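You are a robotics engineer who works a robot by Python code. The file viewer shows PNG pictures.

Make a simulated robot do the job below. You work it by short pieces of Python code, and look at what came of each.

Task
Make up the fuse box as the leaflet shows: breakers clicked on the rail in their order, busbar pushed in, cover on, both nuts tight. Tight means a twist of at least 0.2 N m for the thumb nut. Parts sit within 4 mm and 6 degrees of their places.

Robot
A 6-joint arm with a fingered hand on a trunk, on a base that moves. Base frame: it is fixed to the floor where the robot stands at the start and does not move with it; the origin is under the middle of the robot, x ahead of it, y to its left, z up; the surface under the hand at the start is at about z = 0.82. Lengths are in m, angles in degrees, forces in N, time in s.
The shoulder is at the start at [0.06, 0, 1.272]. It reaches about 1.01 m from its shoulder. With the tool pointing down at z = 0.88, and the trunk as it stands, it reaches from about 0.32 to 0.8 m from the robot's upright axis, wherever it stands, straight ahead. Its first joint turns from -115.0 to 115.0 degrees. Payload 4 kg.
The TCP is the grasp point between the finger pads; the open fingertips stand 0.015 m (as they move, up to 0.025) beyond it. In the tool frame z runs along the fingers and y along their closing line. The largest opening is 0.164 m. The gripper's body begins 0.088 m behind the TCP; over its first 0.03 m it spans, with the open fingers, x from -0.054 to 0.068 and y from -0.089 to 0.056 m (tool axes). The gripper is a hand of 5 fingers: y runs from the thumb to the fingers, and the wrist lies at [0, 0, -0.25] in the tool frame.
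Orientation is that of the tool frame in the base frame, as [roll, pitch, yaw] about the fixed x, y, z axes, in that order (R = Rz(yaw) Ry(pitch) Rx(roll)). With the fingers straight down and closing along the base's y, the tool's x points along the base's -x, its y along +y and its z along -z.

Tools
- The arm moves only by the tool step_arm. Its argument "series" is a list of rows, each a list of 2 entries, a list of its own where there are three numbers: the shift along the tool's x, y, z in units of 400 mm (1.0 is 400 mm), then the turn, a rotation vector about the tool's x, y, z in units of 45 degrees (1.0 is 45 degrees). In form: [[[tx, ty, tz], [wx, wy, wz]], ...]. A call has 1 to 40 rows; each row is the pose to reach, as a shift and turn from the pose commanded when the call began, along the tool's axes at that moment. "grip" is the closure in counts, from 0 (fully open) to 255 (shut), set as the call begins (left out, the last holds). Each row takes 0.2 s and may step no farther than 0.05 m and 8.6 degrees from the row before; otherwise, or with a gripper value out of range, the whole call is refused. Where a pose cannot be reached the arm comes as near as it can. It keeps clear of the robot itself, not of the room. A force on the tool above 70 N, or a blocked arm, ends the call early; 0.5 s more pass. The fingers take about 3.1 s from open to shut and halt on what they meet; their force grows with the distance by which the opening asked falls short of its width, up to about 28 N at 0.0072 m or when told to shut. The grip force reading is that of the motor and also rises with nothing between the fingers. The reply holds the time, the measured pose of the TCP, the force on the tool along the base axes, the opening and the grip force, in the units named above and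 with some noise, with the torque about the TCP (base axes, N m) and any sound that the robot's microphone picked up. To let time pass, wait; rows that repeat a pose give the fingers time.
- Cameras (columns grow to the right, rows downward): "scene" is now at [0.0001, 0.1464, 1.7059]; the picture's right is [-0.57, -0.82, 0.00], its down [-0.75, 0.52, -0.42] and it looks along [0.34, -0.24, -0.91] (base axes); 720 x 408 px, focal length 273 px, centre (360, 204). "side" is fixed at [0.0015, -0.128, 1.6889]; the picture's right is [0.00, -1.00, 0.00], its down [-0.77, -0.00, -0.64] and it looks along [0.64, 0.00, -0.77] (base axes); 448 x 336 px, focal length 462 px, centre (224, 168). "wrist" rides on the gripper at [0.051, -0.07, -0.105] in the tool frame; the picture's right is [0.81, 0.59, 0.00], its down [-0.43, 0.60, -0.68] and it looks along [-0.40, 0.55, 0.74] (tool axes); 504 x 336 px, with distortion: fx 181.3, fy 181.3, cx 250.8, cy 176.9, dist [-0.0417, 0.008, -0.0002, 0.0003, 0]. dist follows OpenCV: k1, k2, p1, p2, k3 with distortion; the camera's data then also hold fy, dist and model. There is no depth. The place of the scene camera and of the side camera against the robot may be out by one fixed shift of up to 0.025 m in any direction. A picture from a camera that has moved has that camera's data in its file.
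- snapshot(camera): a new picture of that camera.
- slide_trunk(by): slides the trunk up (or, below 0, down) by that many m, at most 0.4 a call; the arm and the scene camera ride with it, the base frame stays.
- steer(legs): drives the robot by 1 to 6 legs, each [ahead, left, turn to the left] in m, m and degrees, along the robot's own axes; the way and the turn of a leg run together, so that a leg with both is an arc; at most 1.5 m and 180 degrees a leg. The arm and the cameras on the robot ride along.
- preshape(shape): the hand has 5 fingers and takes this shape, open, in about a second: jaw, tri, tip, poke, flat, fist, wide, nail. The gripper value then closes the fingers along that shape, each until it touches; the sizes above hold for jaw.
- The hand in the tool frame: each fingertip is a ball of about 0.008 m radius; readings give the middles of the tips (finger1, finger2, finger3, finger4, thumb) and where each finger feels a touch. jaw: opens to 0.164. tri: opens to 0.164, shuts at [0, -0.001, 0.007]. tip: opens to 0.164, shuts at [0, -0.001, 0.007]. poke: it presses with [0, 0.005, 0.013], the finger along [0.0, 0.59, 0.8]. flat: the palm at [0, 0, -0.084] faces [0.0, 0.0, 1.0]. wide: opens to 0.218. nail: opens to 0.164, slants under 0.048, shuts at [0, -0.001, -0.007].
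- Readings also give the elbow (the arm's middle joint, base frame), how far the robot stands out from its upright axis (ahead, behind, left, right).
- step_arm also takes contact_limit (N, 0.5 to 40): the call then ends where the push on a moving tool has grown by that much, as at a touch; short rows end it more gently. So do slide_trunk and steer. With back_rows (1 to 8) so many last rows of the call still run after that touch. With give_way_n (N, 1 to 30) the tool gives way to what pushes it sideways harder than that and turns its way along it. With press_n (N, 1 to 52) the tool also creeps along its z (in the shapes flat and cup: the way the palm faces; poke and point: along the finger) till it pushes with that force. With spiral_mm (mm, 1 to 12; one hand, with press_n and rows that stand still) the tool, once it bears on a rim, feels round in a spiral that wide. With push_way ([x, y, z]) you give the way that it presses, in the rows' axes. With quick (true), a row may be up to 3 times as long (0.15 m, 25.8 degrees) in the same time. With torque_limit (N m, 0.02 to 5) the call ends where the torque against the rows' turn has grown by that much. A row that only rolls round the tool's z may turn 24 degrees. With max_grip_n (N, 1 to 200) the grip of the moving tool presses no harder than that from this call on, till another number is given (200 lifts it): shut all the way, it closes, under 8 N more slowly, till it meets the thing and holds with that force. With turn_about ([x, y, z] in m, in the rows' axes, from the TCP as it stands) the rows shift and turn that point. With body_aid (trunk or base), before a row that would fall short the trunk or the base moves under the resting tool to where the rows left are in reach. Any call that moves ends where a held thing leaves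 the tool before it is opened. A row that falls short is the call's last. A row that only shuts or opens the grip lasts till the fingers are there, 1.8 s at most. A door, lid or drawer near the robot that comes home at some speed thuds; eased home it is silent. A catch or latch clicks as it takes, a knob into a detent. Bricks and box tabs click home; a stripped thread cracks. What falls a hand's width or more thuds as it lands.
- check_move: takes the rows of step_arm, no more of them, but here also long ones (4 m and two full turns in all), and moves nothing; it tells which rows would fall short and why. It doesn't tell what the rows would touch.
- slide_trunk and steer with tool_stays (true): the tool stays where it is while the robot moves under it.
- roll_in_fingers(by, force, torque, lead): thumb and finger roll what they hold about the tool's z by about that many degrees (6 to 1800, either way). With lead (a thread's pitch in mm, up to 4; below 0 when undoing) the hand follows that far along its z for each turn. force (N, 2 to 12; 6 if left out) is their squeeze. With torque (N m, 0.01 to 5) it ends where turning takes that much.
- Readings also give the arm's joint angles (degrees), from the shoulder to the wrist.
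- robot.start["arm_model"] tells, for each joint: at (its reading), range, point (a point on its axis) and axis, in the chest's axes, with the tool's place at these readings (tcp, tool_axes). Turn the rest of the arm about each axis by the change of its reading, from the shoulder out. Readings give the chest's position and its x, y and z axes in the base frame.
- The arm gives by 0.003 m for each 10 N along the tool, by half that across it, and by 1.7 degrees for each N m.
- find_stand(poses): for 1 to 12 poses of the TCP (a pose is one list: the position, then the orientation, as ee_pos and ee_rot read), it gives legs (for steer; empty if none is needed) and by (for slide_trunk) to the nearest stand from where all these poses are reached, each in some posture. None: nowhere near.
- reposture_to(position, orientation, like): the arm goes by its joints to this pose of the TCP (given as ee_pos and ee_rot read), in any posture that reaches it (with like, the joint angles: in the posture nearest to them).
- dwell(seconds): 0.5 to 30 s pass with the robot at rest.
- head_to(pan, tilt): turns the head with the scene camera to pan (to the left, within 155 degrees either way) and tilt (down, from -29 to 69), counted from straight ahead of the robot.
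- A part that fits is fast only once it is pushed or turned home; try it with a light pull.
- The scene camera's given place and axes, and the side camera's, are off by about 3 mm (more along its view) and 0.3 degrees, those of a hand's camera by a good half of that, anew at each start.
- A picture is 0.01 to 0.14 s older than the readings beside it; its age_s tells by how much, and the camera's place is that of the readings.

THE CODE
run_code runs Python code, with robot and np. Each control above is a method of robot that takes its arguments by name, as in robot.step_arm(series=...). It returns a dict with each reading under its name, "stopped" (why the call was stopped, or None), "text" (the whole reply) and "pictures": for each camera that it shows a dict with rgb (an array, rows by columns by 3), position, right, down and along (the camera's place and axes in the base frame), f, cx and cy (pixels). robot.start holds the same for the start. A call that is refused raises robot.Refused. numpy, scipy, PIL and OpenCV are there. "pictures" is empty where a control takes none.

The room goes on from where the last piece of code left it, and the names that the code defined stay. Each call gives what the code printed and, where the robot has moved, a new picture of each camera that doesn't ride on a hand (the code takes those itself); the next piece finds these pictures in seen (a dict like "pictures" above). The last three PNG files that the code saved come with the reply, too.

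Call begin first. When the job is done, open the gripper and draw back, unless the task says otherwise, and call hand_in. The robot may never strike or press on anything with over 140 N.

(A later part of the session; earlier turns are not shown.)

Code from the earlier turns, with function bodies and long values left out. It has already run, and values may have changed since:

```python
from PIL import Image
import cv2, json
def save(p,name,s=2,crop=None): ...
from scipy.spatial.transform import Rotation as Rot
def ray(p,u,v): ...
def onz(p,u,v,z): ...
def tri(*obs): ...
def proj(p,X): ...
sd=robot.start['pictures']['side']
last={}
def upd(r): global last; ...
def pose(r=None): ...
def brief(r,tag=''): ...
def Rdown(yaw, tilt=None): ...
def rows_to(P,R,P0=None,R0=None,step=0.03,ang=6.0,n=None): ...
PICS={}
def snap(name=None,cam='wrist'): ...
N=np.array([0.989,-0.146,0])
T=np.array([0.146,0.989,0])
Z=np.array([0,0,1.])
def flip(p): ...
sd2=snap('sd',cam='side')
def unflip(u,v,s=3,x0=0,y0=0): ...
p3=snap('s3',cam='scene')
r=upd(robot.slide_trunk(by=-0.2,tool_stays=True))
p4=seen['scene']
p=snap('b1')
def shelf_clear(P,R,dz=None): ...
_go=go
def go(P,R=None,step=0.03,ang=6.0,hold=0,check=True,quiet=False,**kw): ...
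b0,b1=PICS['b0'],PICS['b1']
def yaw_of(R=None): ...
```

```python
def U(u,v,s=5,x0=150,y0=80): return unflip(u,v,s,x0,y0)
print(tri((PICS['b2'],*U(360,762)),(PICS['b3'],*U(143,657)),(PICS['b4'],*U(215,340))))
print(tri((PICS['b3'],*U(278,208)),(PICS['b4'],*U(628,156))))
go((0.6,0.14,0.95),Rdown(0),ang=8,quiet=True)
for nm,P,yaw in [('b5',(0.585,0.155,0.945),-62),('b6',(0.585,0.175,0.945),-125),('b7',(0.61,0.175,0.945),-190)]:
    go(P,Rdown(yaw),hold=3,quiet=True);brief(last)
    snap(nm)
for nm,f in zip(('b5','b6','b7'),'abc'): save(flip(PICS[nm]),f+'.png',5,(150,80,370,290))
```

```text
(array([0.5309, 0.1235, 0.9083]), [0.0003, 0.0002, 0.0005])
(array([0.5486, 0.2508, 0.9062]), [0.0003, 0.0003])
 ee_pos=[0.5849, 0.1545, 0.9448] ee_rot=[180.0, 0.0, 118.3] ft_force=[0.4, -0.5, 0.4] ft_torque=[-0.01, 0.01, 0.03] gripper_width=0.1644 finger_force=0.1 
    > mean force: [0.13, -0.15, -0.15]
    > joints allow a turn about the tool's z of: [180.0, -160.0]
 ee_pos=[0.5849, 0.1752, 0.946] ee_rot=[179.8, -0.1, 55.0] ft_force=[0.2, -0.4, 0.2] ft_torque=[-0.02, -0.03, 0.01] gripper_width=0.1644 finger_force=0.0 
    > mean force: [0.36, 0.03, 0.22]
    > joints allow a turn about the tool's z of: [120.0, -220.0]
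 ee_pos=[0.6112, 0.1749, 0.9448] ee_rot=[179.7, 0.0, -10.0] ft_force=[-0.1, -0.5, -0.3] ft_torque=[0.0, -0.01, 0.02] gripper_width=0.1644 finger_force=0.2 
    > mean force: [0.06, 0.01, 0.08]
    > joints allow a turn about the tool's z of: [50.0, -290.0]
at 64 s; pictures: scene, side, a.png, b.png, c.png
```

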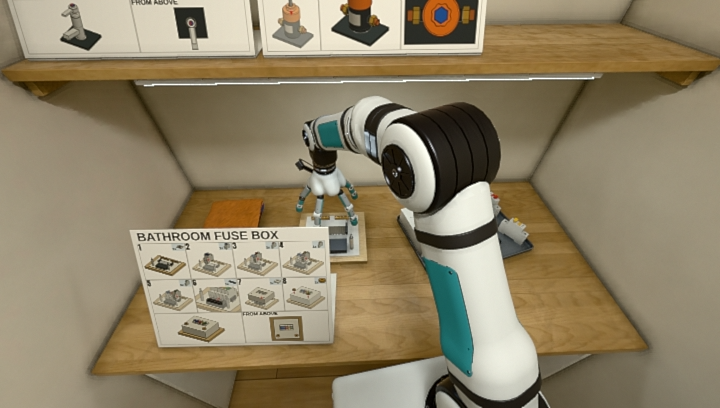

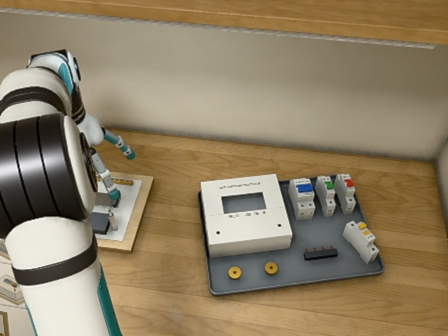

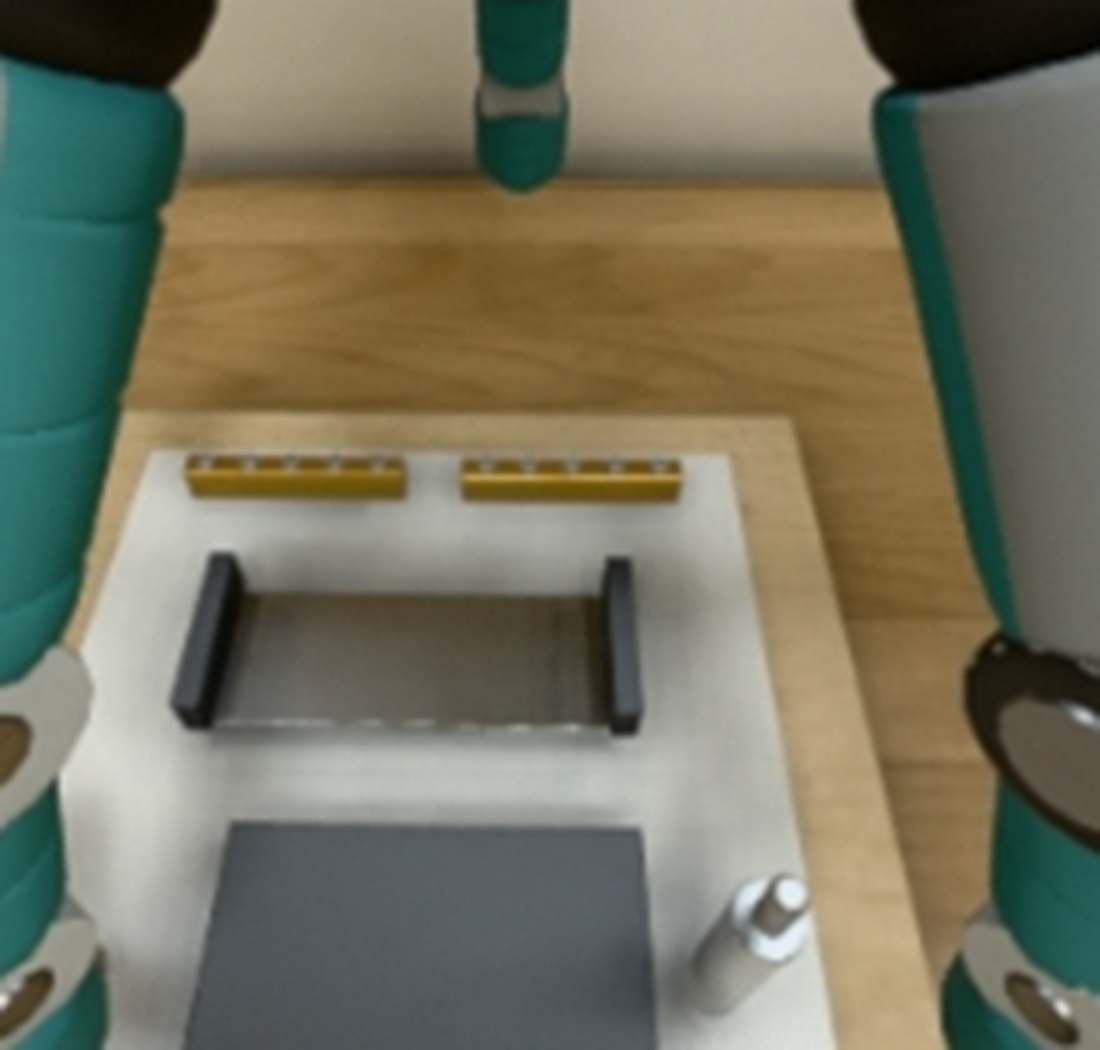

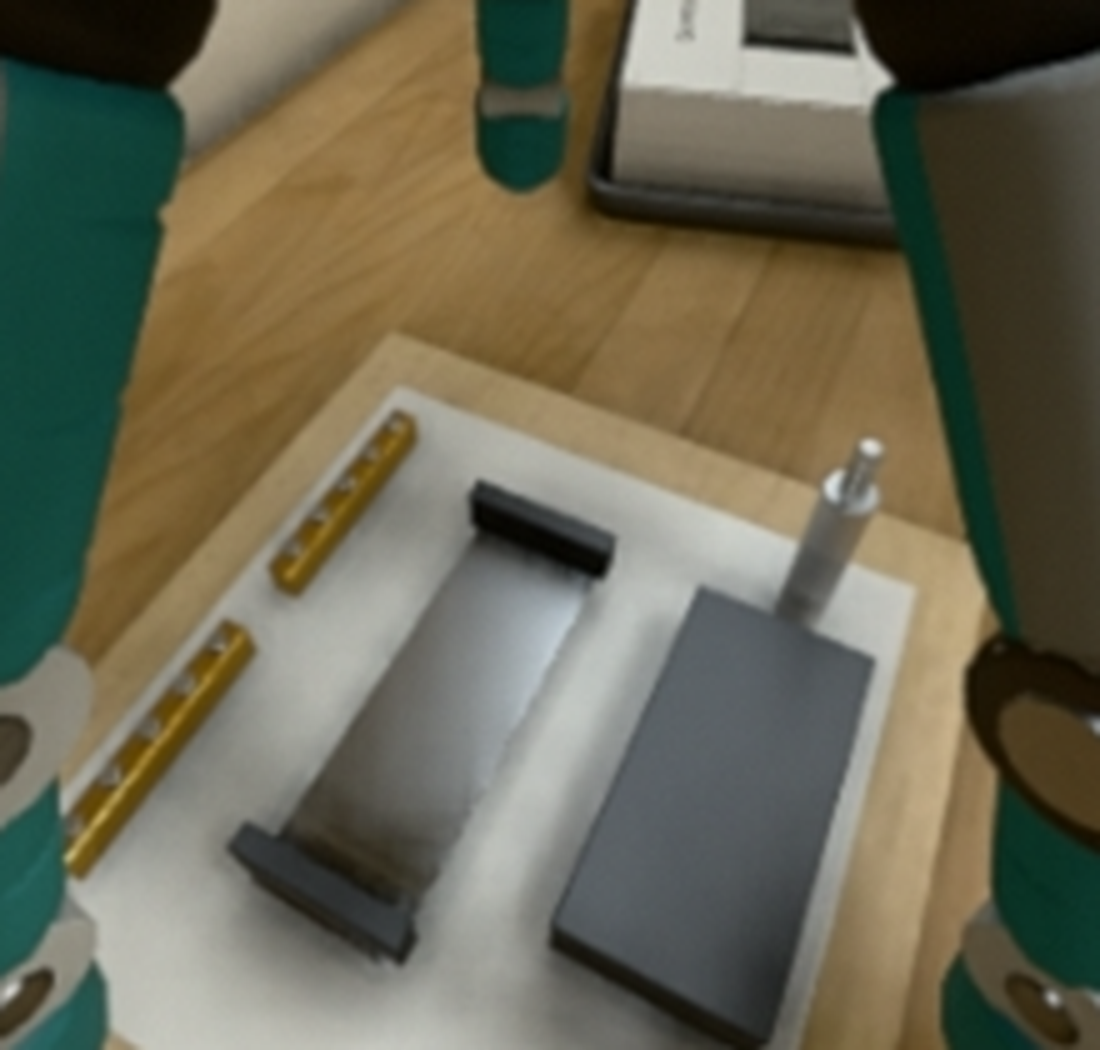

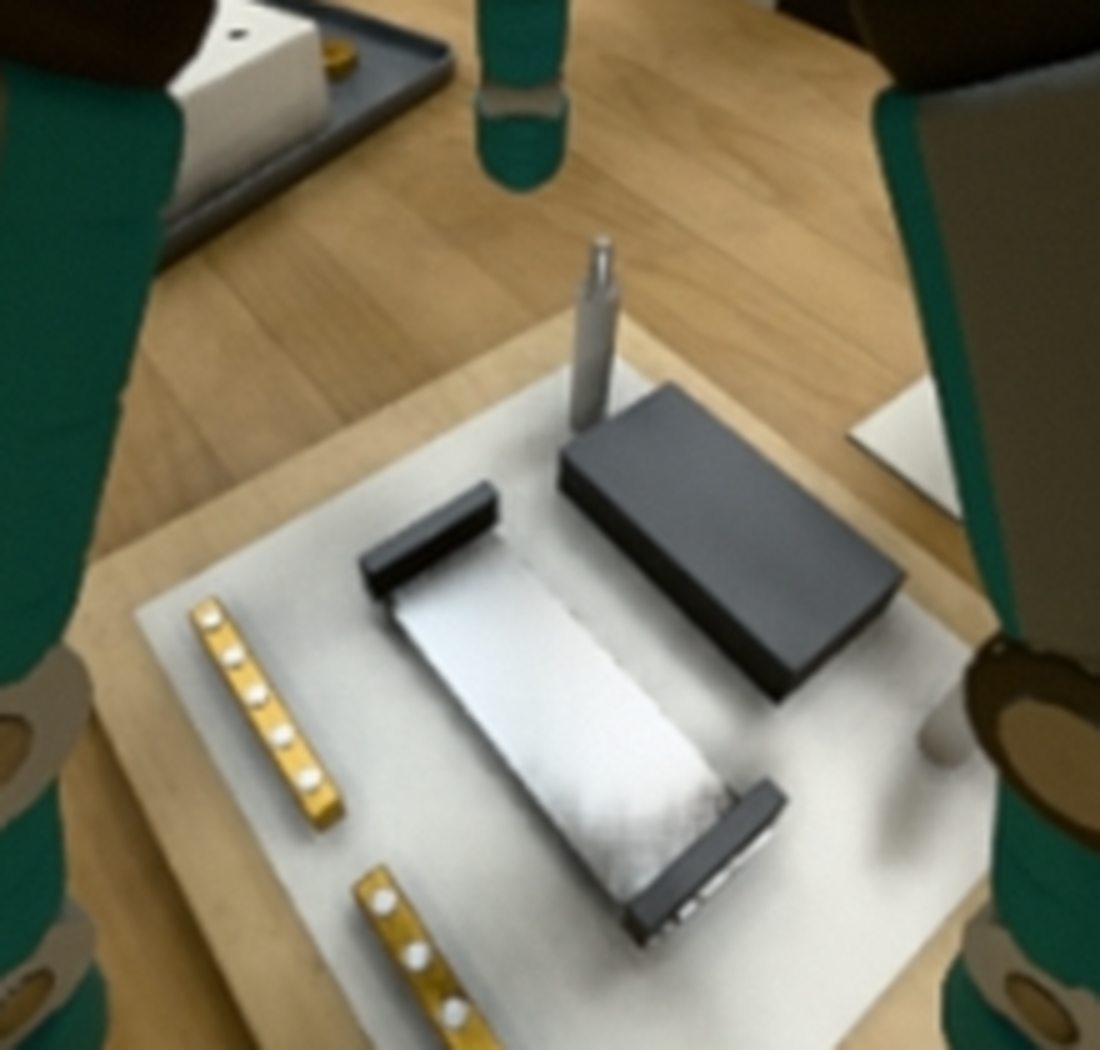

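```python
from scipy.optimize import least_squares
OB={
'b2':dict(kFL=(118,571),kBL=(271,486),kBR=(450,733),kFR=(281,857),pBL=(493,272),pBR=(887,611),sR=(360,762),LoF=(316,399),LoB=(428,341),LiB=(438,350),LiF=(326,409),RiF=(526,656),RiB=(653,561),RoB=(668,576),RoF=(540,674),wBL=(496,230)),
'b3':dict(kFL=(226,421),kBL=(373,421),kBR=(341,703),pFL=(249,337),pBL=(730,338),pBR=(853,911),pFR=(89,902),sR=(143,657),sL=(278,208),LoF=(461,370),LoB=(593,370),RiF=(440,683),RiB=(614,683),wBL=(769,300),wFL=(215,298)),
'b4':dict(kFL=(504,295),kBL=(589,368),kBR=(352,507),kFR=(277,411),pFR=(160,495),pBR=(503,1025),sR=(215,340),sL=(628,156),LoF=(692,380),LoB=(795,462),LiF=(679,388),LiB=(782,473),RiF=(412,553),RoF=(394,564),RiB=(505,670),RoB=(487,684)),
'b5':dict(kBL=(231,822),kBR=(641,828),pBL=(154,450),pBR=(727,455),sR=(789,892),LoB=(212,552),LiB=(235,552),LoF=(173,705),LiF=(198,706),RiB=(608,558),RoB=(631,558),RiF=(614,712),RoF=(641,712),wBR=(791,418)),
'b6':dict(kBR=(700,588),kFR=(875,660),kBL=(553,932),pBR=(399,387),pFR=(915,589),sR=(870,447),RoB=(478,481),RoF=(615,537),LiB=(246,822),LoB=(229,846),LiF=(413,912),LoF=(399,940),wBR=(392,332)),
'b7':dict(kFR=(670,382),kBR=(561,450),kBL=(787,673),kFL=(907,574),pBR=(135,612),sR=(602,243),RoB=(360,557),RoF=(487,480),RiF=(498,491),RiB=(371,570),LiF=(769,779),LoF=(788,799),LiB=(624,904),LoB=(643,926))}
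CAL=np.zeros(6)
def cal(p,c=None):
    c=CAL if c is None else c
    if 'dist' not in p or p.get('calibrated'): return p
    M=np.stack([p['right'],p['down'],p['along']],1)
    u,s,vt=np.linalg.svd(M);M=u@vt
    q=dict(p);q['position']=np.array(p['position'])+M@c[:3]
    M2=M@Rot.from_rotvec(c[3:]).as_matrix()
    q['right'],q['down'],q['along']=M2.T;q['calibrated']=True
    return q
names=sorted({k for v in OB.values() for k in v if sum(k in w for w in OB.values())>1})
X0=np.array([tri(*[(PICS[v],*U(*OB[v][k])) for v in OB if k in OB[v]])[0] for k in names])
def res(x,prior=True):
    c=x[:6];X=x[6:].reshape(-1,3);o=[]
    for v in OB:
        q=cal(PICS[v],c)
        for i,k in enumerate(names):
            if k in OB[v]: o+=list((proj(q,X[i])[0]-U(*OB[v][k]))/0.4)
    return np.r_[o,c[:3]/0.002,c[3:]/0.003]
x0=np.r_[np.zeros(6),X0.ravel()]
print('before',np.std(res(x0))*0.4)
sol=least_squares(res,x0,loss='soft_l1',x_scale=0.001)
print('after',np.std(res(sol.x))*0.4,sol.x[:3],np.degrees(sol.x[3:6]))
print('sd',np.sqrt(np.diag(np.linalg.inv(sol.jac.T@sol.jac)))[:9])
PT=dict(zip(names,sol.x[6:].reshape(-1,3)))
for k in names: print(k,PT[k],round(PT[k]@N,4),round(PT[k]@T,4))
```

```text
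before 0.8794203826635656
after 0.5503362410569277 [ 0.0014 -0.0001 -0.0004] [-0.0573  0.0513 -0.0163]
sd [0.0005 0.0015 0.0017 0.0025 0.0024 0.0025 0.0005 0.0007 0.0028]
LiB [0.6298 0.2196 0.8604] 0.5908 0.3091
LiF [0.5916 0.2246 0.8609] 0.5523 0.3085
LoB [0.6304 0.2248 0.8603] 0.5906 0.3144
LoF [0.5921 0.2298 0.8607] 0.5521 0.3137
RiB [0.6156 0.1287 0.8618] 0.59 0.2171
RiF [0.5777 0.1345 0.8606] 0.5517 0.2174
RoB [0.6152 0.1234 0.8607] 0.5904 0.2119
RoF [0.577  0.1294 0.8601] 0.5518 0.2122
kBL [0.5664 0.2162 0.8573] 0.5287 0.2965
kBR [0.5547 0.1345 0.8571] 0.529 0.214
kFL [0.5246 0.2216 0.8576] 0.4864 0.2958
kFR [0.5131 0.141  0.8574] 0.4869 0.2144
pBL [0.6832 0.2512 0.8406] 0.639 0.3482
pBR [0.6597 0.082  0.8386] 0.6404 0.1774
pFR [0.4992 0.1054 0.838 ] 0.4783 0.1771
sL [0.5469 0.2504 0.9066] 0.5043 0.3275
sR [0.529  0.1239 0.9076] 0.5051 0.1998
wBL [0.704  0.2706 0.8379] 0.6568 0.3704
wBR [0.6765 0.0541 0.8322] 0.6612 0.1523
at 64 s; pictures: none, as the robot has not moved
```

```python
CAL=sol.x[:6].copy()
go((0.56,0.05,0.98),Rdown(-100),ang=8,quiet=True)
go((0.53,-0.25,0.98),Rdown(-45),quiet=True)
for nm,P,yaw in [('t0',(0.53,-0.32,0.96),-45),('t1',(0.57,-0.36,0.96),30),('t2',(0.56,-0.28,0.96),-130)]:
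    if nm=='t2': go(P,Rdown(-50),quiet=True)
    go(P,Rdown(yaw),hold=3,quiet=True);brief(last)
    snap(nm)
for nm,f in zip(('t0','t1','t2'),'abc'): save(flip(PICS[nm]),f+'.png',5,(150,80,370,290))
```

```text
ee_pos=[0.5308, -0.3233, 0.9592] ee_rot=[179.9, 0.0, 135.1] ft_force=[0.8, -0.4, -0.1] ft_torque=[-0.01, -0.01, -0.01] gripper_width=0.1644 finger_force=0.0 
    > mean force: [-0.02, -0.57, -0.44]
    > joints allow a turn about the tool's z of: [250.0, -90.0]
 ee_pos=[0.5708, -0.3609, 0.9613] ee_rot=[-179.8, 0.0, -150.0] ft_force=[0.1, 0.2, -0.3] ft_torque=[0.02, -0.02, -0.02] gripper_width=0.1644 finger_force=0.0 
    > mean force: [0.18, -0.5, -0.29]
    > joints allow a turn about the tool's z of: [320.0, -10.0]
 ee_pos=[0.5596, -0.2793, 0.9602] ee_rot=[179.8, -0.2, 49.7] ft_force=[0.3, 0.5, -0.2] ft_torque=[0.0, 0.03, -0.01] gripper_width=0.1644 finger_force=0.1 
    > mean force: [-0.51, 0.36, 0.0]
    > joints allow a turn about the tool's z of: [160.0, -180.0]
at 82 s; pictures: scene, side, a.png, b.png, c.png
```

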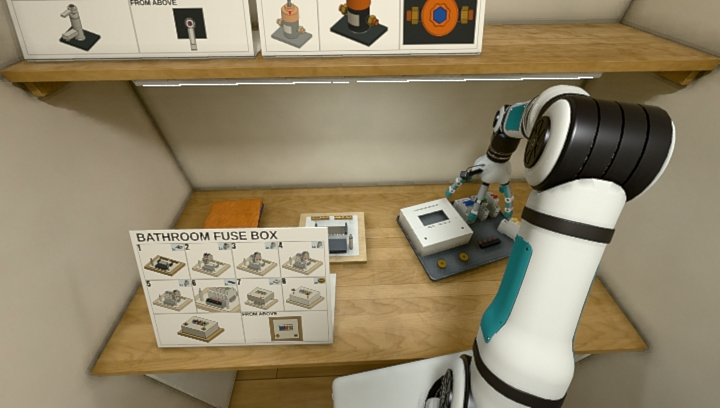

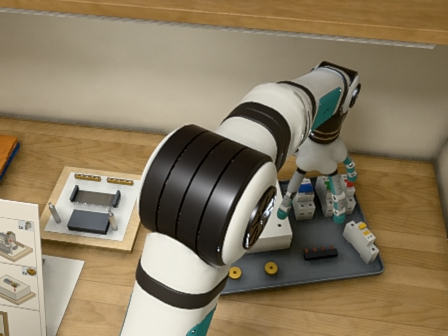

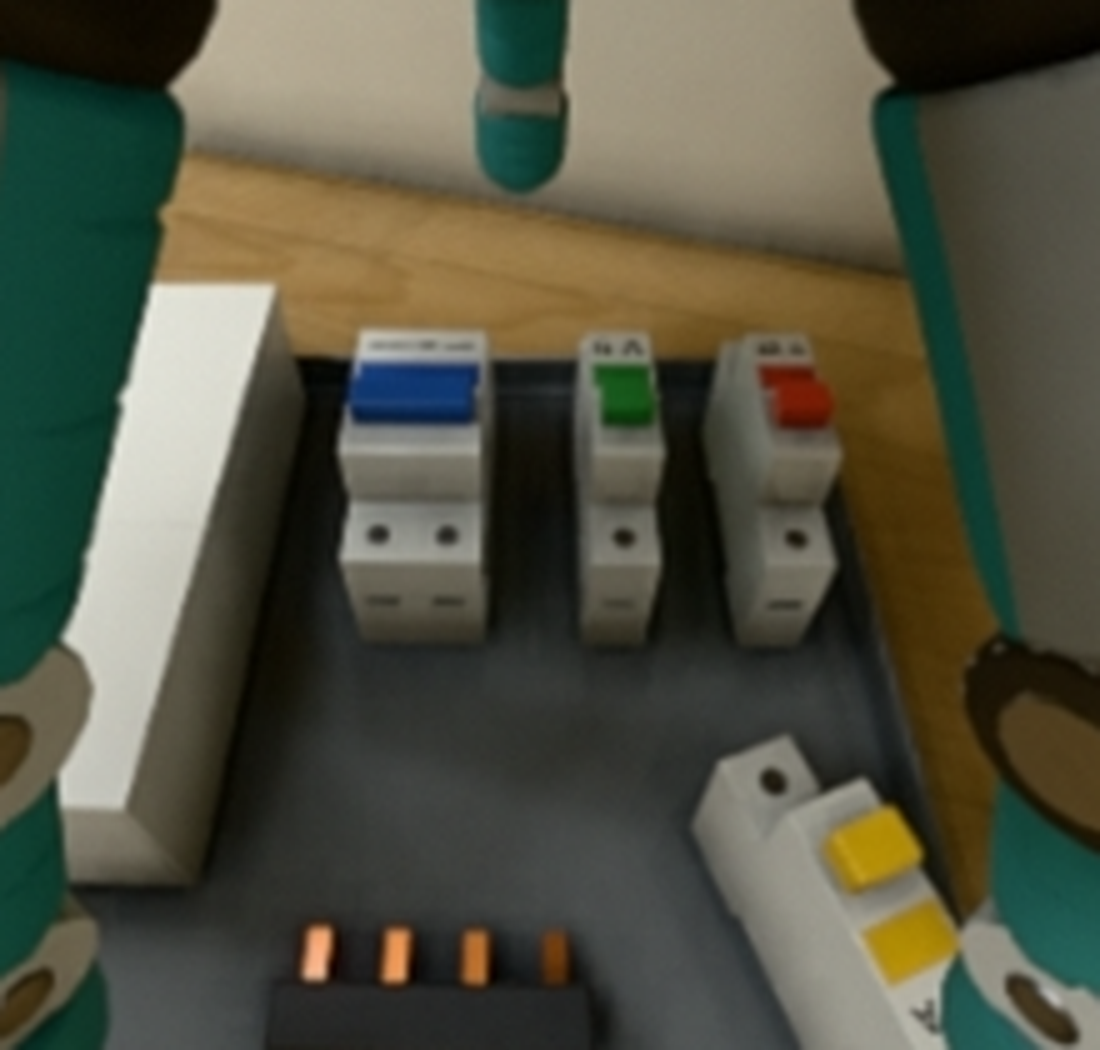

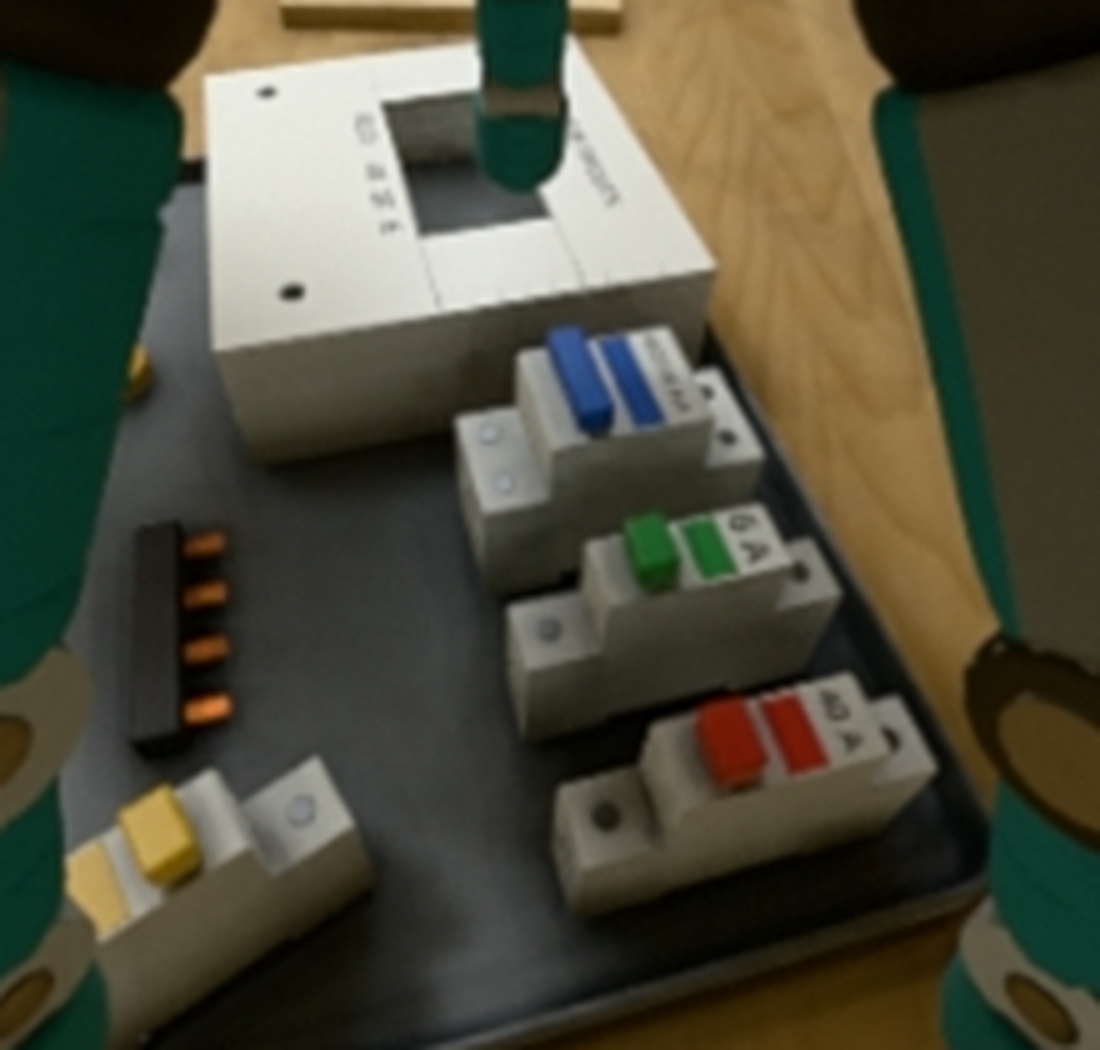

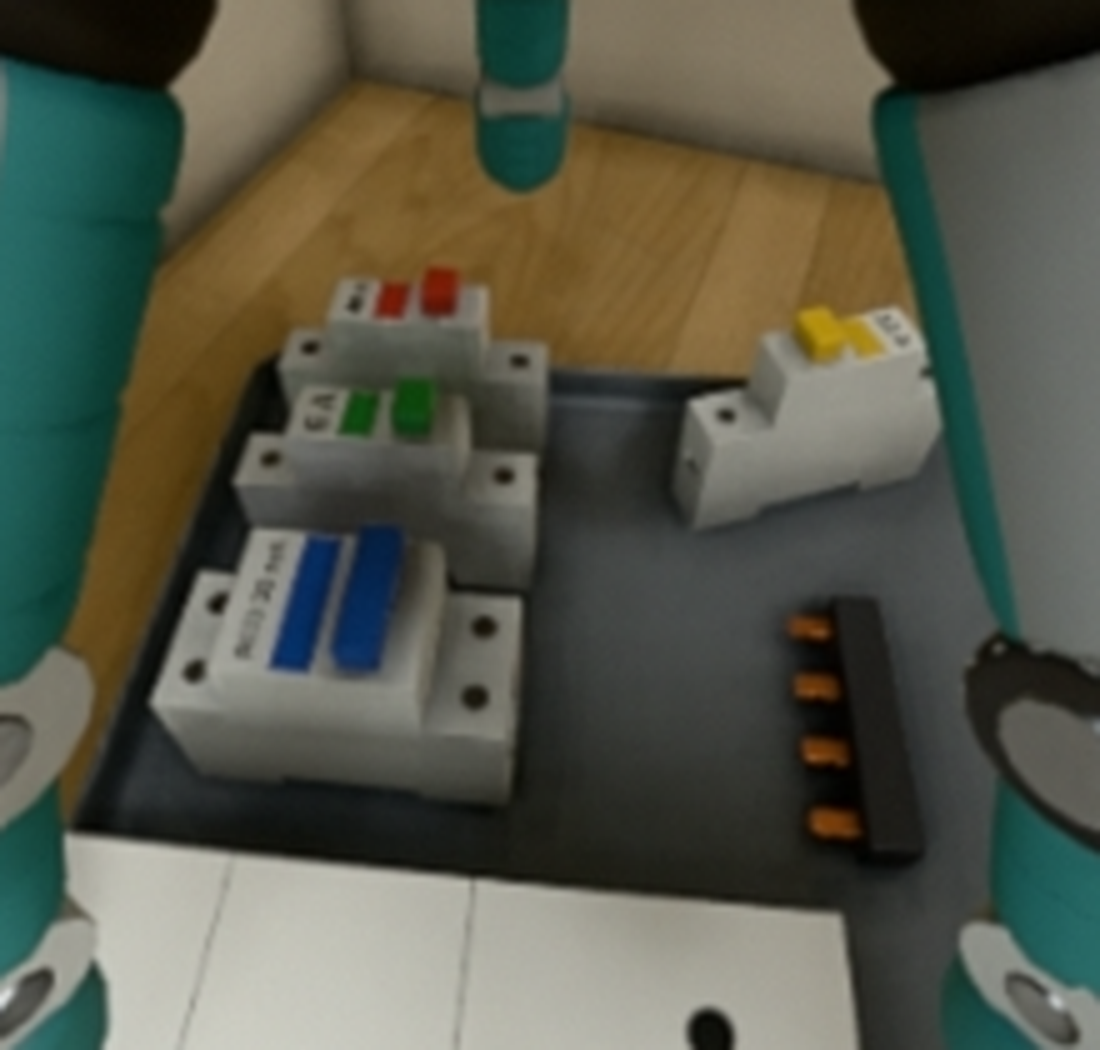

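```python
go((0.47,-0.25,1.0),Rdown(-80),quiet=True)
def still(n=2): return [[[0,0,0],[0,0,0]]]*n
def grip(g,n=1,**kw):
    return upd(robot.step_arm(series=still(n),grip=int(g),**kw))
for sh in ('tri','tip','nail'):
    r=upd(robot.preshape(shape=sh));print(sh,r['gripper_width'],r['fingertips'])
    for g in (100,160,190,220):
        r=grip(g,2);print('  ',g,r['gripper_width'],r['finger_force'],r['fingertips'])
        if g==190: p=snap('sh_'+sh)
im=np.concatenate([flip(PICS['sh_'+s]) for s in ('tri','tip','nail')],0);save(im,'a.png',1.5)
```

```text
tri 0.1644 [[0.1092, -0.0346, -0.0065], [0.0526, 0.0724, 0.007], [-0.0525, 0.0733, 0.0068], [-0.1086, -0.035, -0.0065], [-0.0007, -0.0905, 0.008]]
   100 0.0987 0.1 [[0.1134, -0.0365, -0.0112], [0.0342, 0.047, 0.0068], [-0.0335, 0.0464, 0.0068], [-0.1132, -0.0368, -0.0119], [0.0004, -0.0574, 0.0068]]
   160 0.0592 0.1 [[0.1105, -0.0356, -0.0098], [0.0216, 0.03, 0.0071], [-0.0217, 0.0302, 0.0069], [-0.112, -0.0359, -0.0097], [0.0003, -0.0383, 0.0071]]
   190 0.041 0.0 [[0.1114, -0.0357, -0.0111], [0.0166, 0.0231, 0.0052], [-0.0176, 0.0231, 0.0071], [-0.1122, -0.0359, -0.0114], [0.0003, -0.0284, 0.0063]]
   220 0.022 0.0 [[0.1104, -0.0361, -0.0081], [0.0112, 0.015, 0.0075], [-0.0113, 0.0148, 0.0062], [-0.1128, -0.0372, -0.0111], [-0.0008, -0.0188, 0.0072]]
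tip 0.1573 [[0.1133, -0.0361, -0.0113], [0.052, 0.0711, 0.008], [-0.0518, 0.0724, 0.0071], [-0.1128, -0.0372, -0.0111], [0.0, -0.0897, 0.0072]]
   100 0.0981 0.2 [[0.1094, -0.0342, -0.0065], [0.0341, 0.0464, 0.0058], [-0.0322, 0.0453, 0.0062], [-0.1128, -0.0372, -0.0111], [0.0001, -0.0578, 0.007]]
   160 0.0602 0.1 [[0.1118, -0.0371, -0.0119], [0.0224, 0.0298, 0.0065], [-0.0219, 0.0303, 0.0062], [-0.1118, -0.0366, -0.01], [-0.0003, -0.0364, 0.006]]
   190 0.041 0.1 [[0.1135, -0.0367, -0.0111], [0.017, 0.023, 0.007], [-0.0173, 0.0234, 0.0073], [-0.113, -0.0362, -0.0105], [-0.0001, -0.0289, 0.0066]]
   220 0.0208 0.1 [[0.1098, -0.0355, -0.0092], [0.009, 0.0123, 0.0052], [-0.0091, 0.012, 0.0056], [-0.1054, -0.0346, -0.0049], [0.0006, -0.0165, 0.0052]]
nail 0.1566 [[0.1129, -0.0377, -0.011], [0.0517, 0.0711, 0.008], [-0.051, 0.0711, 0.0069], [-0.1097, -0.035, -0.0082], [-0.0002, -0.0886, 0.0077]]
   100 0.0996 0.0 [[0.1129, -0.0377, -0.011], [0.0327, 0.0469, 0.0063], [-0.0346, 0.0472, 0.0057], [-0.1091, -0.0349, -0.0066], [-0.0005, -0.0576, 0.0064]]
   160 0.0595 0.1 [[0.1123, -0.037, -0.0112], [0.0218, 0.0311, -0.0004], [-0.022, 0.0314, -0.0004], [-0.1105, -0.0358, -0.0083], [-0.0003, -0.0385, 0.0003]]
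   190 0.0414 0.1 [[0.109, -0.036, -0.0073], [0.0169, 0.0227, -0.0075], [-0.0168, 0.0232, -0.0084], [-0.1105, -0.0358, -0.0083], [-0.0002, -0.0284, -0.0086]]
   220 0.0212 0.1 [[0.1082, -0.0351, -0.0071], [0.0109, 0.0155, -0.0067], [-0.0113, 0.0148, -0.0073], [-0.1117, -0.0356, -0.0105], [0.0002, -0.0191, -0.0077]]
at 109 s; pictures: scene, side, a.png
```

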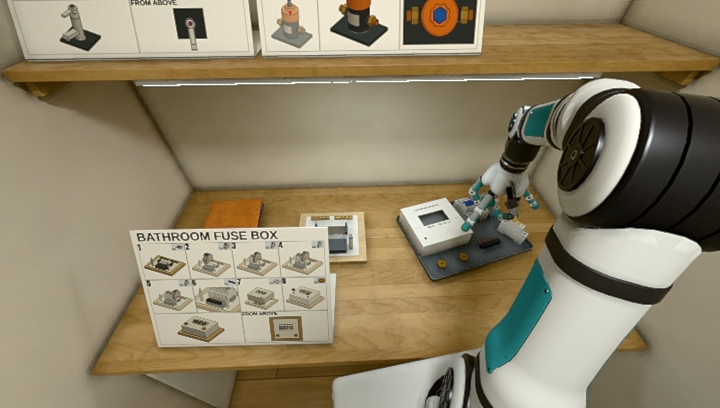

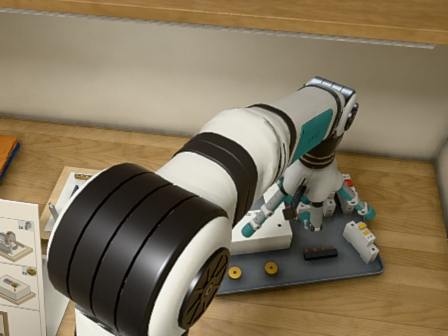

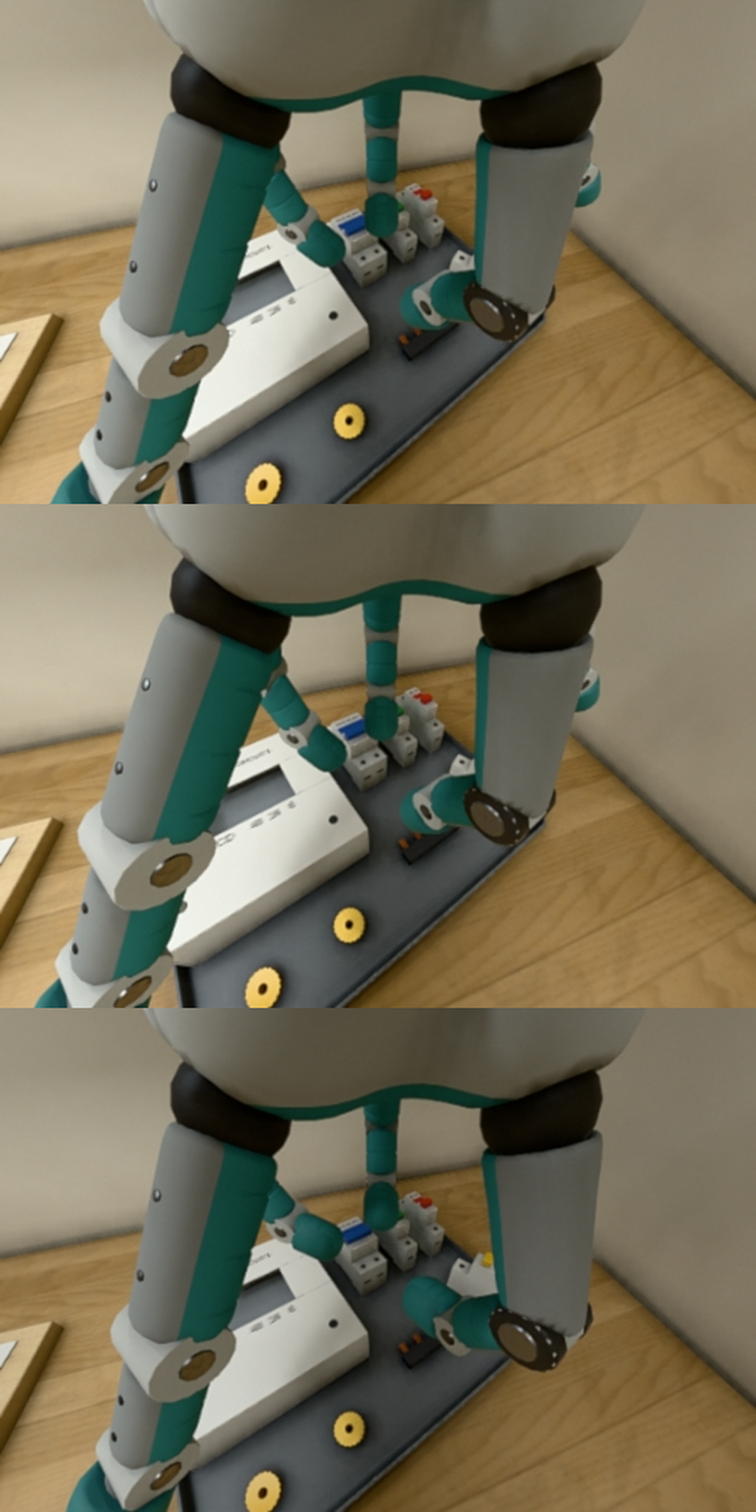

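```python
def TR(**kw):
    X,e=tri(*[(cal(PICS[k]),*U(*v)) for k,v in kw.items()]);return X,e
D=dict(
bFLs=dict(t0=(378,534),t1=(489,435),t2=(474,696)),bFRs=dict(t0=(447,535),t1=(504,483),t2=(484,626)),bBRs=dict(t1=(727,438),t2=(217,602)),
gF=dict(t0=(623,537),t1=(549,629),t2=(503,474)),gB=dict(t1=(798,571),t2=(270,458)),
rF=dict(t0=(796,539),t1=(606,816),t2=(520,360)),rB=dict(t1=(890,740),t2=(309,347)),yF=dict(t0=(773,779),t1=(302,809),t2=(726,415)),
nBL=dict(t0=(359,331),t1=(668,327),t2=(209,672)),nBR=dict(t0=(486,331),t1=(712,418),t2=(251,529)),nFL=dict(t0=(339,446),t1=(516,352),t2=(421,681)),nFR=dict(t0=(481,448),t1=(552,447),t2=(443,546)),
shFL=dict(t0=(340,558),t1=(455,418),t2=(514,742)),shFR=dict(t0=(481,560),t1=(482,513),t2=(523,597)),shBR=dict(t1=(763,458),t2=(198,572)),
botFL=dict(t0=(360,640),t2=(507,806)),botFR=dict(t0=(486,641),t1=(497,594)),
covBR=dict(t0=(274,285),t1=(717,265)),covFR=dict(t0=(127,808),t1=(216,350),t2=(842,914)),covFRb=dict(t0=(194,884),t1=(262,463)),holeR=dict(t1=(292,292),t2=(710,1030)),
pin1=dict(t0=(320,925),t1=(222,542),t2=(810,824)),pin4=dict(t0=(555,931),t1=(232,707),t2=(790,629)))
Q={}
for k,v in D.items():
    Q[k],e=TR(**v);print(k,Q[k],e)
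```

```text
bFLs [ 0.5713 -0.2793  0.867 ] [0.0011, 0.0008, 0.0007]
bFRs [ 0.5738 -0.297   0.867 ] [0.001, 0.0007, 0.0008]
bBRs [ 0.6391 -0.2879  0.8662] [0.0002, 0.0002]
gF [ 0.5803 -0.3421  0.8675] [0.0008, 0.0006, 0.0006]
gB [ 0.6452 -0.3331  0.8665] [0.0005, 0.0005]
rF [ 0.5865 -0.3864  0.8673] [0.0009, 0.0006, 0.001]
rB [ 0.6522 -0.3776  0.8661] [0.0007, 0.0007]
yF [ 0.5231 -0.3785  0.8675] [0.001, 0.0005, 0.001]
nBL [ 0.6238 -0.2622  0.8879] [0.001, 0.001, 0.0014]
nBR [ 0.629  -0.2974  0.8882] [0.0009, 0.0007, 0.0002]
nFL [ 0.5795 -0.2699  0.8906] [0.0014, 0.0011, 0.0013]
nFR [ 0.5852 -0.3037  0.8891] [0.0015, 0.0006, 0.0017]
shFL [ 0.5614 -0.2716  0.8672] [0.0019, 0.0013, 0.0022]
shFR [ 0.5669 -0.3068  0.8677] [0.0012, 0.0007, 0.0013]
shBR [ 0.648  -0.2951  0.8651] [0.0, 0.0]
botFL [ 0.5614 -0.2708  0.8263] [0.0005, 0.0005]
botFR [ 0.5704 -0.3059  0.8212] [0.0006, 0.0006]
covBR [ 0.6509 -0.2248  0.8779] [0.0003, 0.0003]
covFR [ 0.4929 -0.2494  0.8792] [0.0004, 0.0008, 0.0011]
covFRb [ 0.4944 -0.2457  0.8193] [0.0006, 0.0006]
holeR [ 0.5139 -0.2258  0.8788] [0.0004, 0.0004]
pin1 [ 0.4876 -0.2827  0.8295] [0.0011, 0.0008, 0.0008]
pin4 [ 0.4953 -0.3363  0.8286] [0.0011, 0.0008, 0.0015]
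at 109 s; pictures: none, as the robot has not moved
```

```python
from scipy.ndimage import map_coordinates, gaussian_filter
def box_samples(lo,hi,sp=0.004,counts=None):
    lo=np.array(lo,float);hi=np.array(hi,float);out=[]
    for ax in range(3):
        a,b=[i for i in range(3) if i!=ax]
        n=max(1,int((hi[ax]-lo[ax])/sp))
        for sa in (0,1):
            for sb in (0,1):
                for i in range(n):
                    f=np.zeros(3);f[ax]=(i+0.5)/n;f[a]=sa;f[b]=sb
                    out.append((f,ax,a,sa,b,sb))
    return out
def occluded(o,X,boxes,eps=0.0006):
    d=X-o;occ=np.zeros(len(X),bool)
    for lo,hi in boxes:
        lo=np.array(lo)+eps*0.3;hi=np.array(hi)-eps*0.3
        with np.errstate(divide='ignore',invalid='ignore'):
            t1=(lo-o)/d;t2=(hi-o)/d
        tn=np.minimum(t1,t2).max(1);tf=np.maximum(t1,t2).min(1)
        occ|=(tn<tf)&(tn<1-eps/np.linalg.norm(d,axis=1))&(tf>0)
    return occ
def vis_samples(p,boxes,Rm,tm,sp=0.004,skip=None,extra_occ=()):
    # boxes: list of (lo,hi) in object frame; returns (box index, frac, axis)
    o=Rm.inv().apply(np.array(p['position'])-tm);S=[]
    for bi,(lo,hi) in enumerate(boxes):
        lo=np.array(lo);hi=np.array(hi)
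        for f,ax,a,sa,b,sb in box_samples(lo,hi,sp):
            X=lo+f*(hi-lo)
            va=(o[a]-X[a])*(1 if sa else -1)>0;vb=(o[b]-X[b])*(1 if sb else -1)>0
            if (va or vb) and not (skip and skip(bi,f,ax)): S.append((bi,f,ax,X))
    X=np.array([s[3] for s in S]);occ=occluded(o,X,list(boxes)+list(extra_occ))
    S=[s for s,c in zip(S,occ) if not c]
    return np.array([s[0] for s in S]),np.array([s[1] for s in S]),np.array([s[2] for s in S])
def pts_of(boxes,bi,f):
    B=np.array(boxes,float);return B[bi,0]+f*(B[bi,1]-B[bi,0])
def edge_search(p,uv,nrm,rng=2.5,minmag=3.0,mask=None):
    if 'f32' not in p: p['f32']=np.sqrt(p['rgb'].astype(np.float32)/255)*255 if 0 else p['rgb'].astype(np.float32)
    im=p['f32'];s=np.arange(-rng-0.5,rng+0.51,0.125);tang=np.stack([-nrm[:,1],nrm[:,0]],1)
    prof=0
    for k in (-1,0,1):
        P=uv[:,None,:]+s[None,:,None]*nrm[:,None,:]+k*tang[:,None,:]
        prof=prof+np.stack([map_coordinates(im[...,c],[P[...,1],P[...,0]],order=3,mode='nearest') for c in range(3)],-1)/3
    g=np.linalg.norm(prof[:,8:]-prof[:,:-8],axis=-1)/1.732;sc=s[4:-4]
    w=g*np.exp(-0.5*(sc/rng)**2*0.7)
    j=w.argmax(1)
    for _ in range(6):
        jl=np.clip(j-1,0,len(sc)-1);jr=np.clip(j+1,0,len(sc)-1);I=np.arange(len(j))
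        j=np.where(g[I,jl]>g[I,j],jl,np.where(g[I,jr]>g[I,j],jr,j))
    mag=g[np.arange(len(j)),j];ok=(mag>minmag)&(j>0)&(j<len(sc)-1)
    H,W=im.shape[:2];ok&=(uv[:,0]>3)&(uv[:,0]<W-4)&(uv[:,1]>3)&(uv[:,1]<H-4)
    if mask is not None:
        ii=np.clip(np.round(uv).astype(int),0,[W-1,H-1]);ok&=~mask[ii[:,1],ii[:,0]]
    return uv+sc[j][:,None]*nrm,ok,mag
def Ryaw(a): return Rot.from_euler('z',a,degrees=True)
def overlay(p,items,name=None,s=5,crop=(150,80,370,290),flipit=True,pts=None):
    im=p['rgb'];H,W=im.shape[:2]
    if flipit: im=im[::-1,::-1]
    im=np.array(Image.fromarray(np.ascontiguousarray(im[crop[1]:crop[3],crop[0]:crop[2]])).resize((int((crop[2]-crop[0])*s),int((crop[3]-crop[1])*s)),Image.LANCZOS))
    def topx(uv):
        if flipit: uv=np.array([W-1,H-1])-uv
        return (uv-crop[:2]+0.5)*s-0.5
    for boxes,Rm,tm,col in items:
        bi,f,ax=vis_samples(p,boxes,Rm,tm,sp=0.002)
        for q in topx(proj(p,Rm.apply(pts_of(boxes,bi,f))+tm)): cv2.circle(im,(int(round(q[0])),int(round(q[1]))),1,col,-1)
    if pts is not None:
        for q in topx(proj(p,np.array(pts))): cv2.circle(im,(int(round(q[0])),int(round(q[1]))),2,(0,255,0),-1)
    if name: Image.fromarray(im).save(name)
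    return im
# mask of the open hand: pixels that do not differ in geometry -> draw by hand (flipped, 3x coordinates)
def polymask(polys,s=3):
    m=np.zeros((336,504),np.uint8)
    for pl in polys: cv2.fillPoly(m,[np.round(np.array(pl)/s).astype(np.int32)],1)
    return cv2.dilate(m,np.ones((7,7),np.uint8))[::-1,::-1].astype(bool)
MOPEN=polymask([[(290,0),(1295,0),(1200,130),(1220,240),(1260,640),(1215,700),(1180,900),(1100,940),(1015,870),(1045,720),(1028,650),(1055,620),(975,300),(960,205),(800,185),(792,335),(762,356),(733,335),(728,200),(580,225),(560,300),(490,620),(505,680),(490,740),(518,860),(440,938),(355,880),(330,740),(272,640),(340,240),(340,150)]])
# base model in frame: x=N, y=T, origin rail centre, z=0 rail top
def base_boxes(q):
    gap,st,sw,sh,rw,kn0,kn1,kt0,kt1,kz,pz,pn0,pn1,pt,wz,wn0,wn1,wt=q
    return [((-sw,gap,0),(sw,gap+st,sh)),((-sw,-gap-st,0),(sw,-gap,sh)),((-rw,-gap-st-0.002,-0.001),(rw,gap+st+0.002,0)),
            ((kn0,kt0,pz),(kn1,kt1,kz)),((pn0,-pt,wz),(pn1,pt,pz)),((wn0,-wt,wz-0.014),(wn1,wt,wz))]
qb=np.array([0.0457,0.005,0.019,0.011,0.0175,-0.0845,-0.042,-0.049,0.033,0.0075,-0.011,-0.093,0.069,0.085,-0.013,-0.114,0.089,0.108])
base_pose=np.r_[(N*0.571+T*0.263)[:2]/ (N@N),0.8495,-8.25]
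def fit_multi(views,boxfun,q0,pose0,qsig,skip=None,masks=None,iters=(3,2,1.5,1.5),camsig=(0.001,0.003),possig=(0.01,0.01,0.01,10),verbose=True,fitcal=False):
    nv=len(views);x=np.r_[q0,pose0,np.zeros(6*nv)];nq=len(q0);x00=x.copy()
    sig=np.r_[np.broadcast_to(qsig,(nq,)),possig,np.tile([camsig[0]]*3+[camsig[1]]*3,nv)]
    base=[cal(v) for v in views]
    def cams(x):
        o=[]
        for i,b in enumerate(base):
            b2=dict(b);b2['calibrated']=False;o.append(cal(b2,x[nq+4+6*i:nq+10+6*i]))
        return o
    for rng in iters:
        bx=boxfun(x[:nq]);Rm=Ryaw(x[nq+3]);tm=x[nq:nq+3];obs=[]
        for i,c in enumerate(cams(x)):
            bi,f,ax=vis_samples(c,bx,Rm,tm,sp=0.003,skip=skip)
            X=pts_of(bx,bi,f);uv=proj(c,Rm.apply(X)+tm);uv2=proj(c,Rm.apply(X+np.eye(3)[ax]*0.001)+tm)
            d=uv2-uv;d/=np.linalg.norm(d,axis=1)[:,None];n=np.stack([-d[:,1],d[:,0]],1)
            e,ok,mag=edge_search(views[i],uv,n,rng,mask=masks[i] if masks else MOPEN)
            obs.append((bi[ok],f[ok],n[ok],e[ok],np.clip(mag[ok]/15,0.3,1)))
        def rs(y):
            x=x00+y*sig
            bx=boxfun(x[:nq]);Rm=Ryaw(x[nq+3]);tm=x[nq:nq+3];o=[]
            for c,(bi,f,n,e,w) in zip(cams(x),obs):
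                o.append(((proj(c,Rm.apply(pts_of(bx,bi,f))+tm)-e)*n).sum(1)*w/0.3)
            r=np.concatenate(o);r=np.sign(r)*np.sqrt(np.log1p(r*r))
            return np.r_[r,y*1.5]
        s=least_squares(rs,(x-x00)/sig,max_nfev=15);x=x00+s.x*sig
    if verbose: print('n',[len(o[0]) for o in obs],'rms',np.std(s.fun))
    return x[:nq],x[nq:nq+4],cams(x),x[nq+4:].reshape(-1,6)
bv=[PICS[k] for k in ('b2','b3','b4','b5','b6','b7')]
skipb=lambda bi,f,ax:(bi in(2,4) and (f[2]==0 or ax==2))
qb1,bp1,cs,dc=fit_multi(bv,base_boxes,qb,base_pose,0.003,skip=skipb)
print(qb1*1000,bp1);print(np.c_[dc[:,:3]*1000,np.degrees(dc[:,3:])])
for i,f in zip((1,2,3),'abc'): overlay(cs[i],[(base_boxes(qb1),Ryaw(bp1[3]),bp1[:3],(255,0,0))],f+'.png')
```

```text
n [698, 722, 737, 582, 589, 608] rms 0.6146482186494868
[  45.3907    5.9415   19.3369   13.5057   17.2266  -85.2252  -42.4653  -49.2112   33.4709   10.9329   -7.5465  -93.2141   69.1304   86.1342
  -10.5578 -110.9076   87.034   108.8503] [ 0.6041  0.177   0.8475 -8.3257]
[[ 0.0195 -0.1618 -1.038  -0.0605 -0.0979  0.0745]
 [-0.3898  0.1441 -0.4681 -0.0341 -0.0671  0.02  ]
 [-0.9819  0.2907  0.8018 -0.0272  0.095  -0.0402]
 [-0.0873 -0.2086 -0.0714 -0.1961  0.0205 -0.0314]
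 [-0.6266  0.108   0.5646 -0.1787 -0.055   0.017 ]
 [ 0.2786 -0.6951 -0.2958 -0.0303  0.0873  0.0884]]
at 109 s; pictures: a.png, b.png, c.png
```

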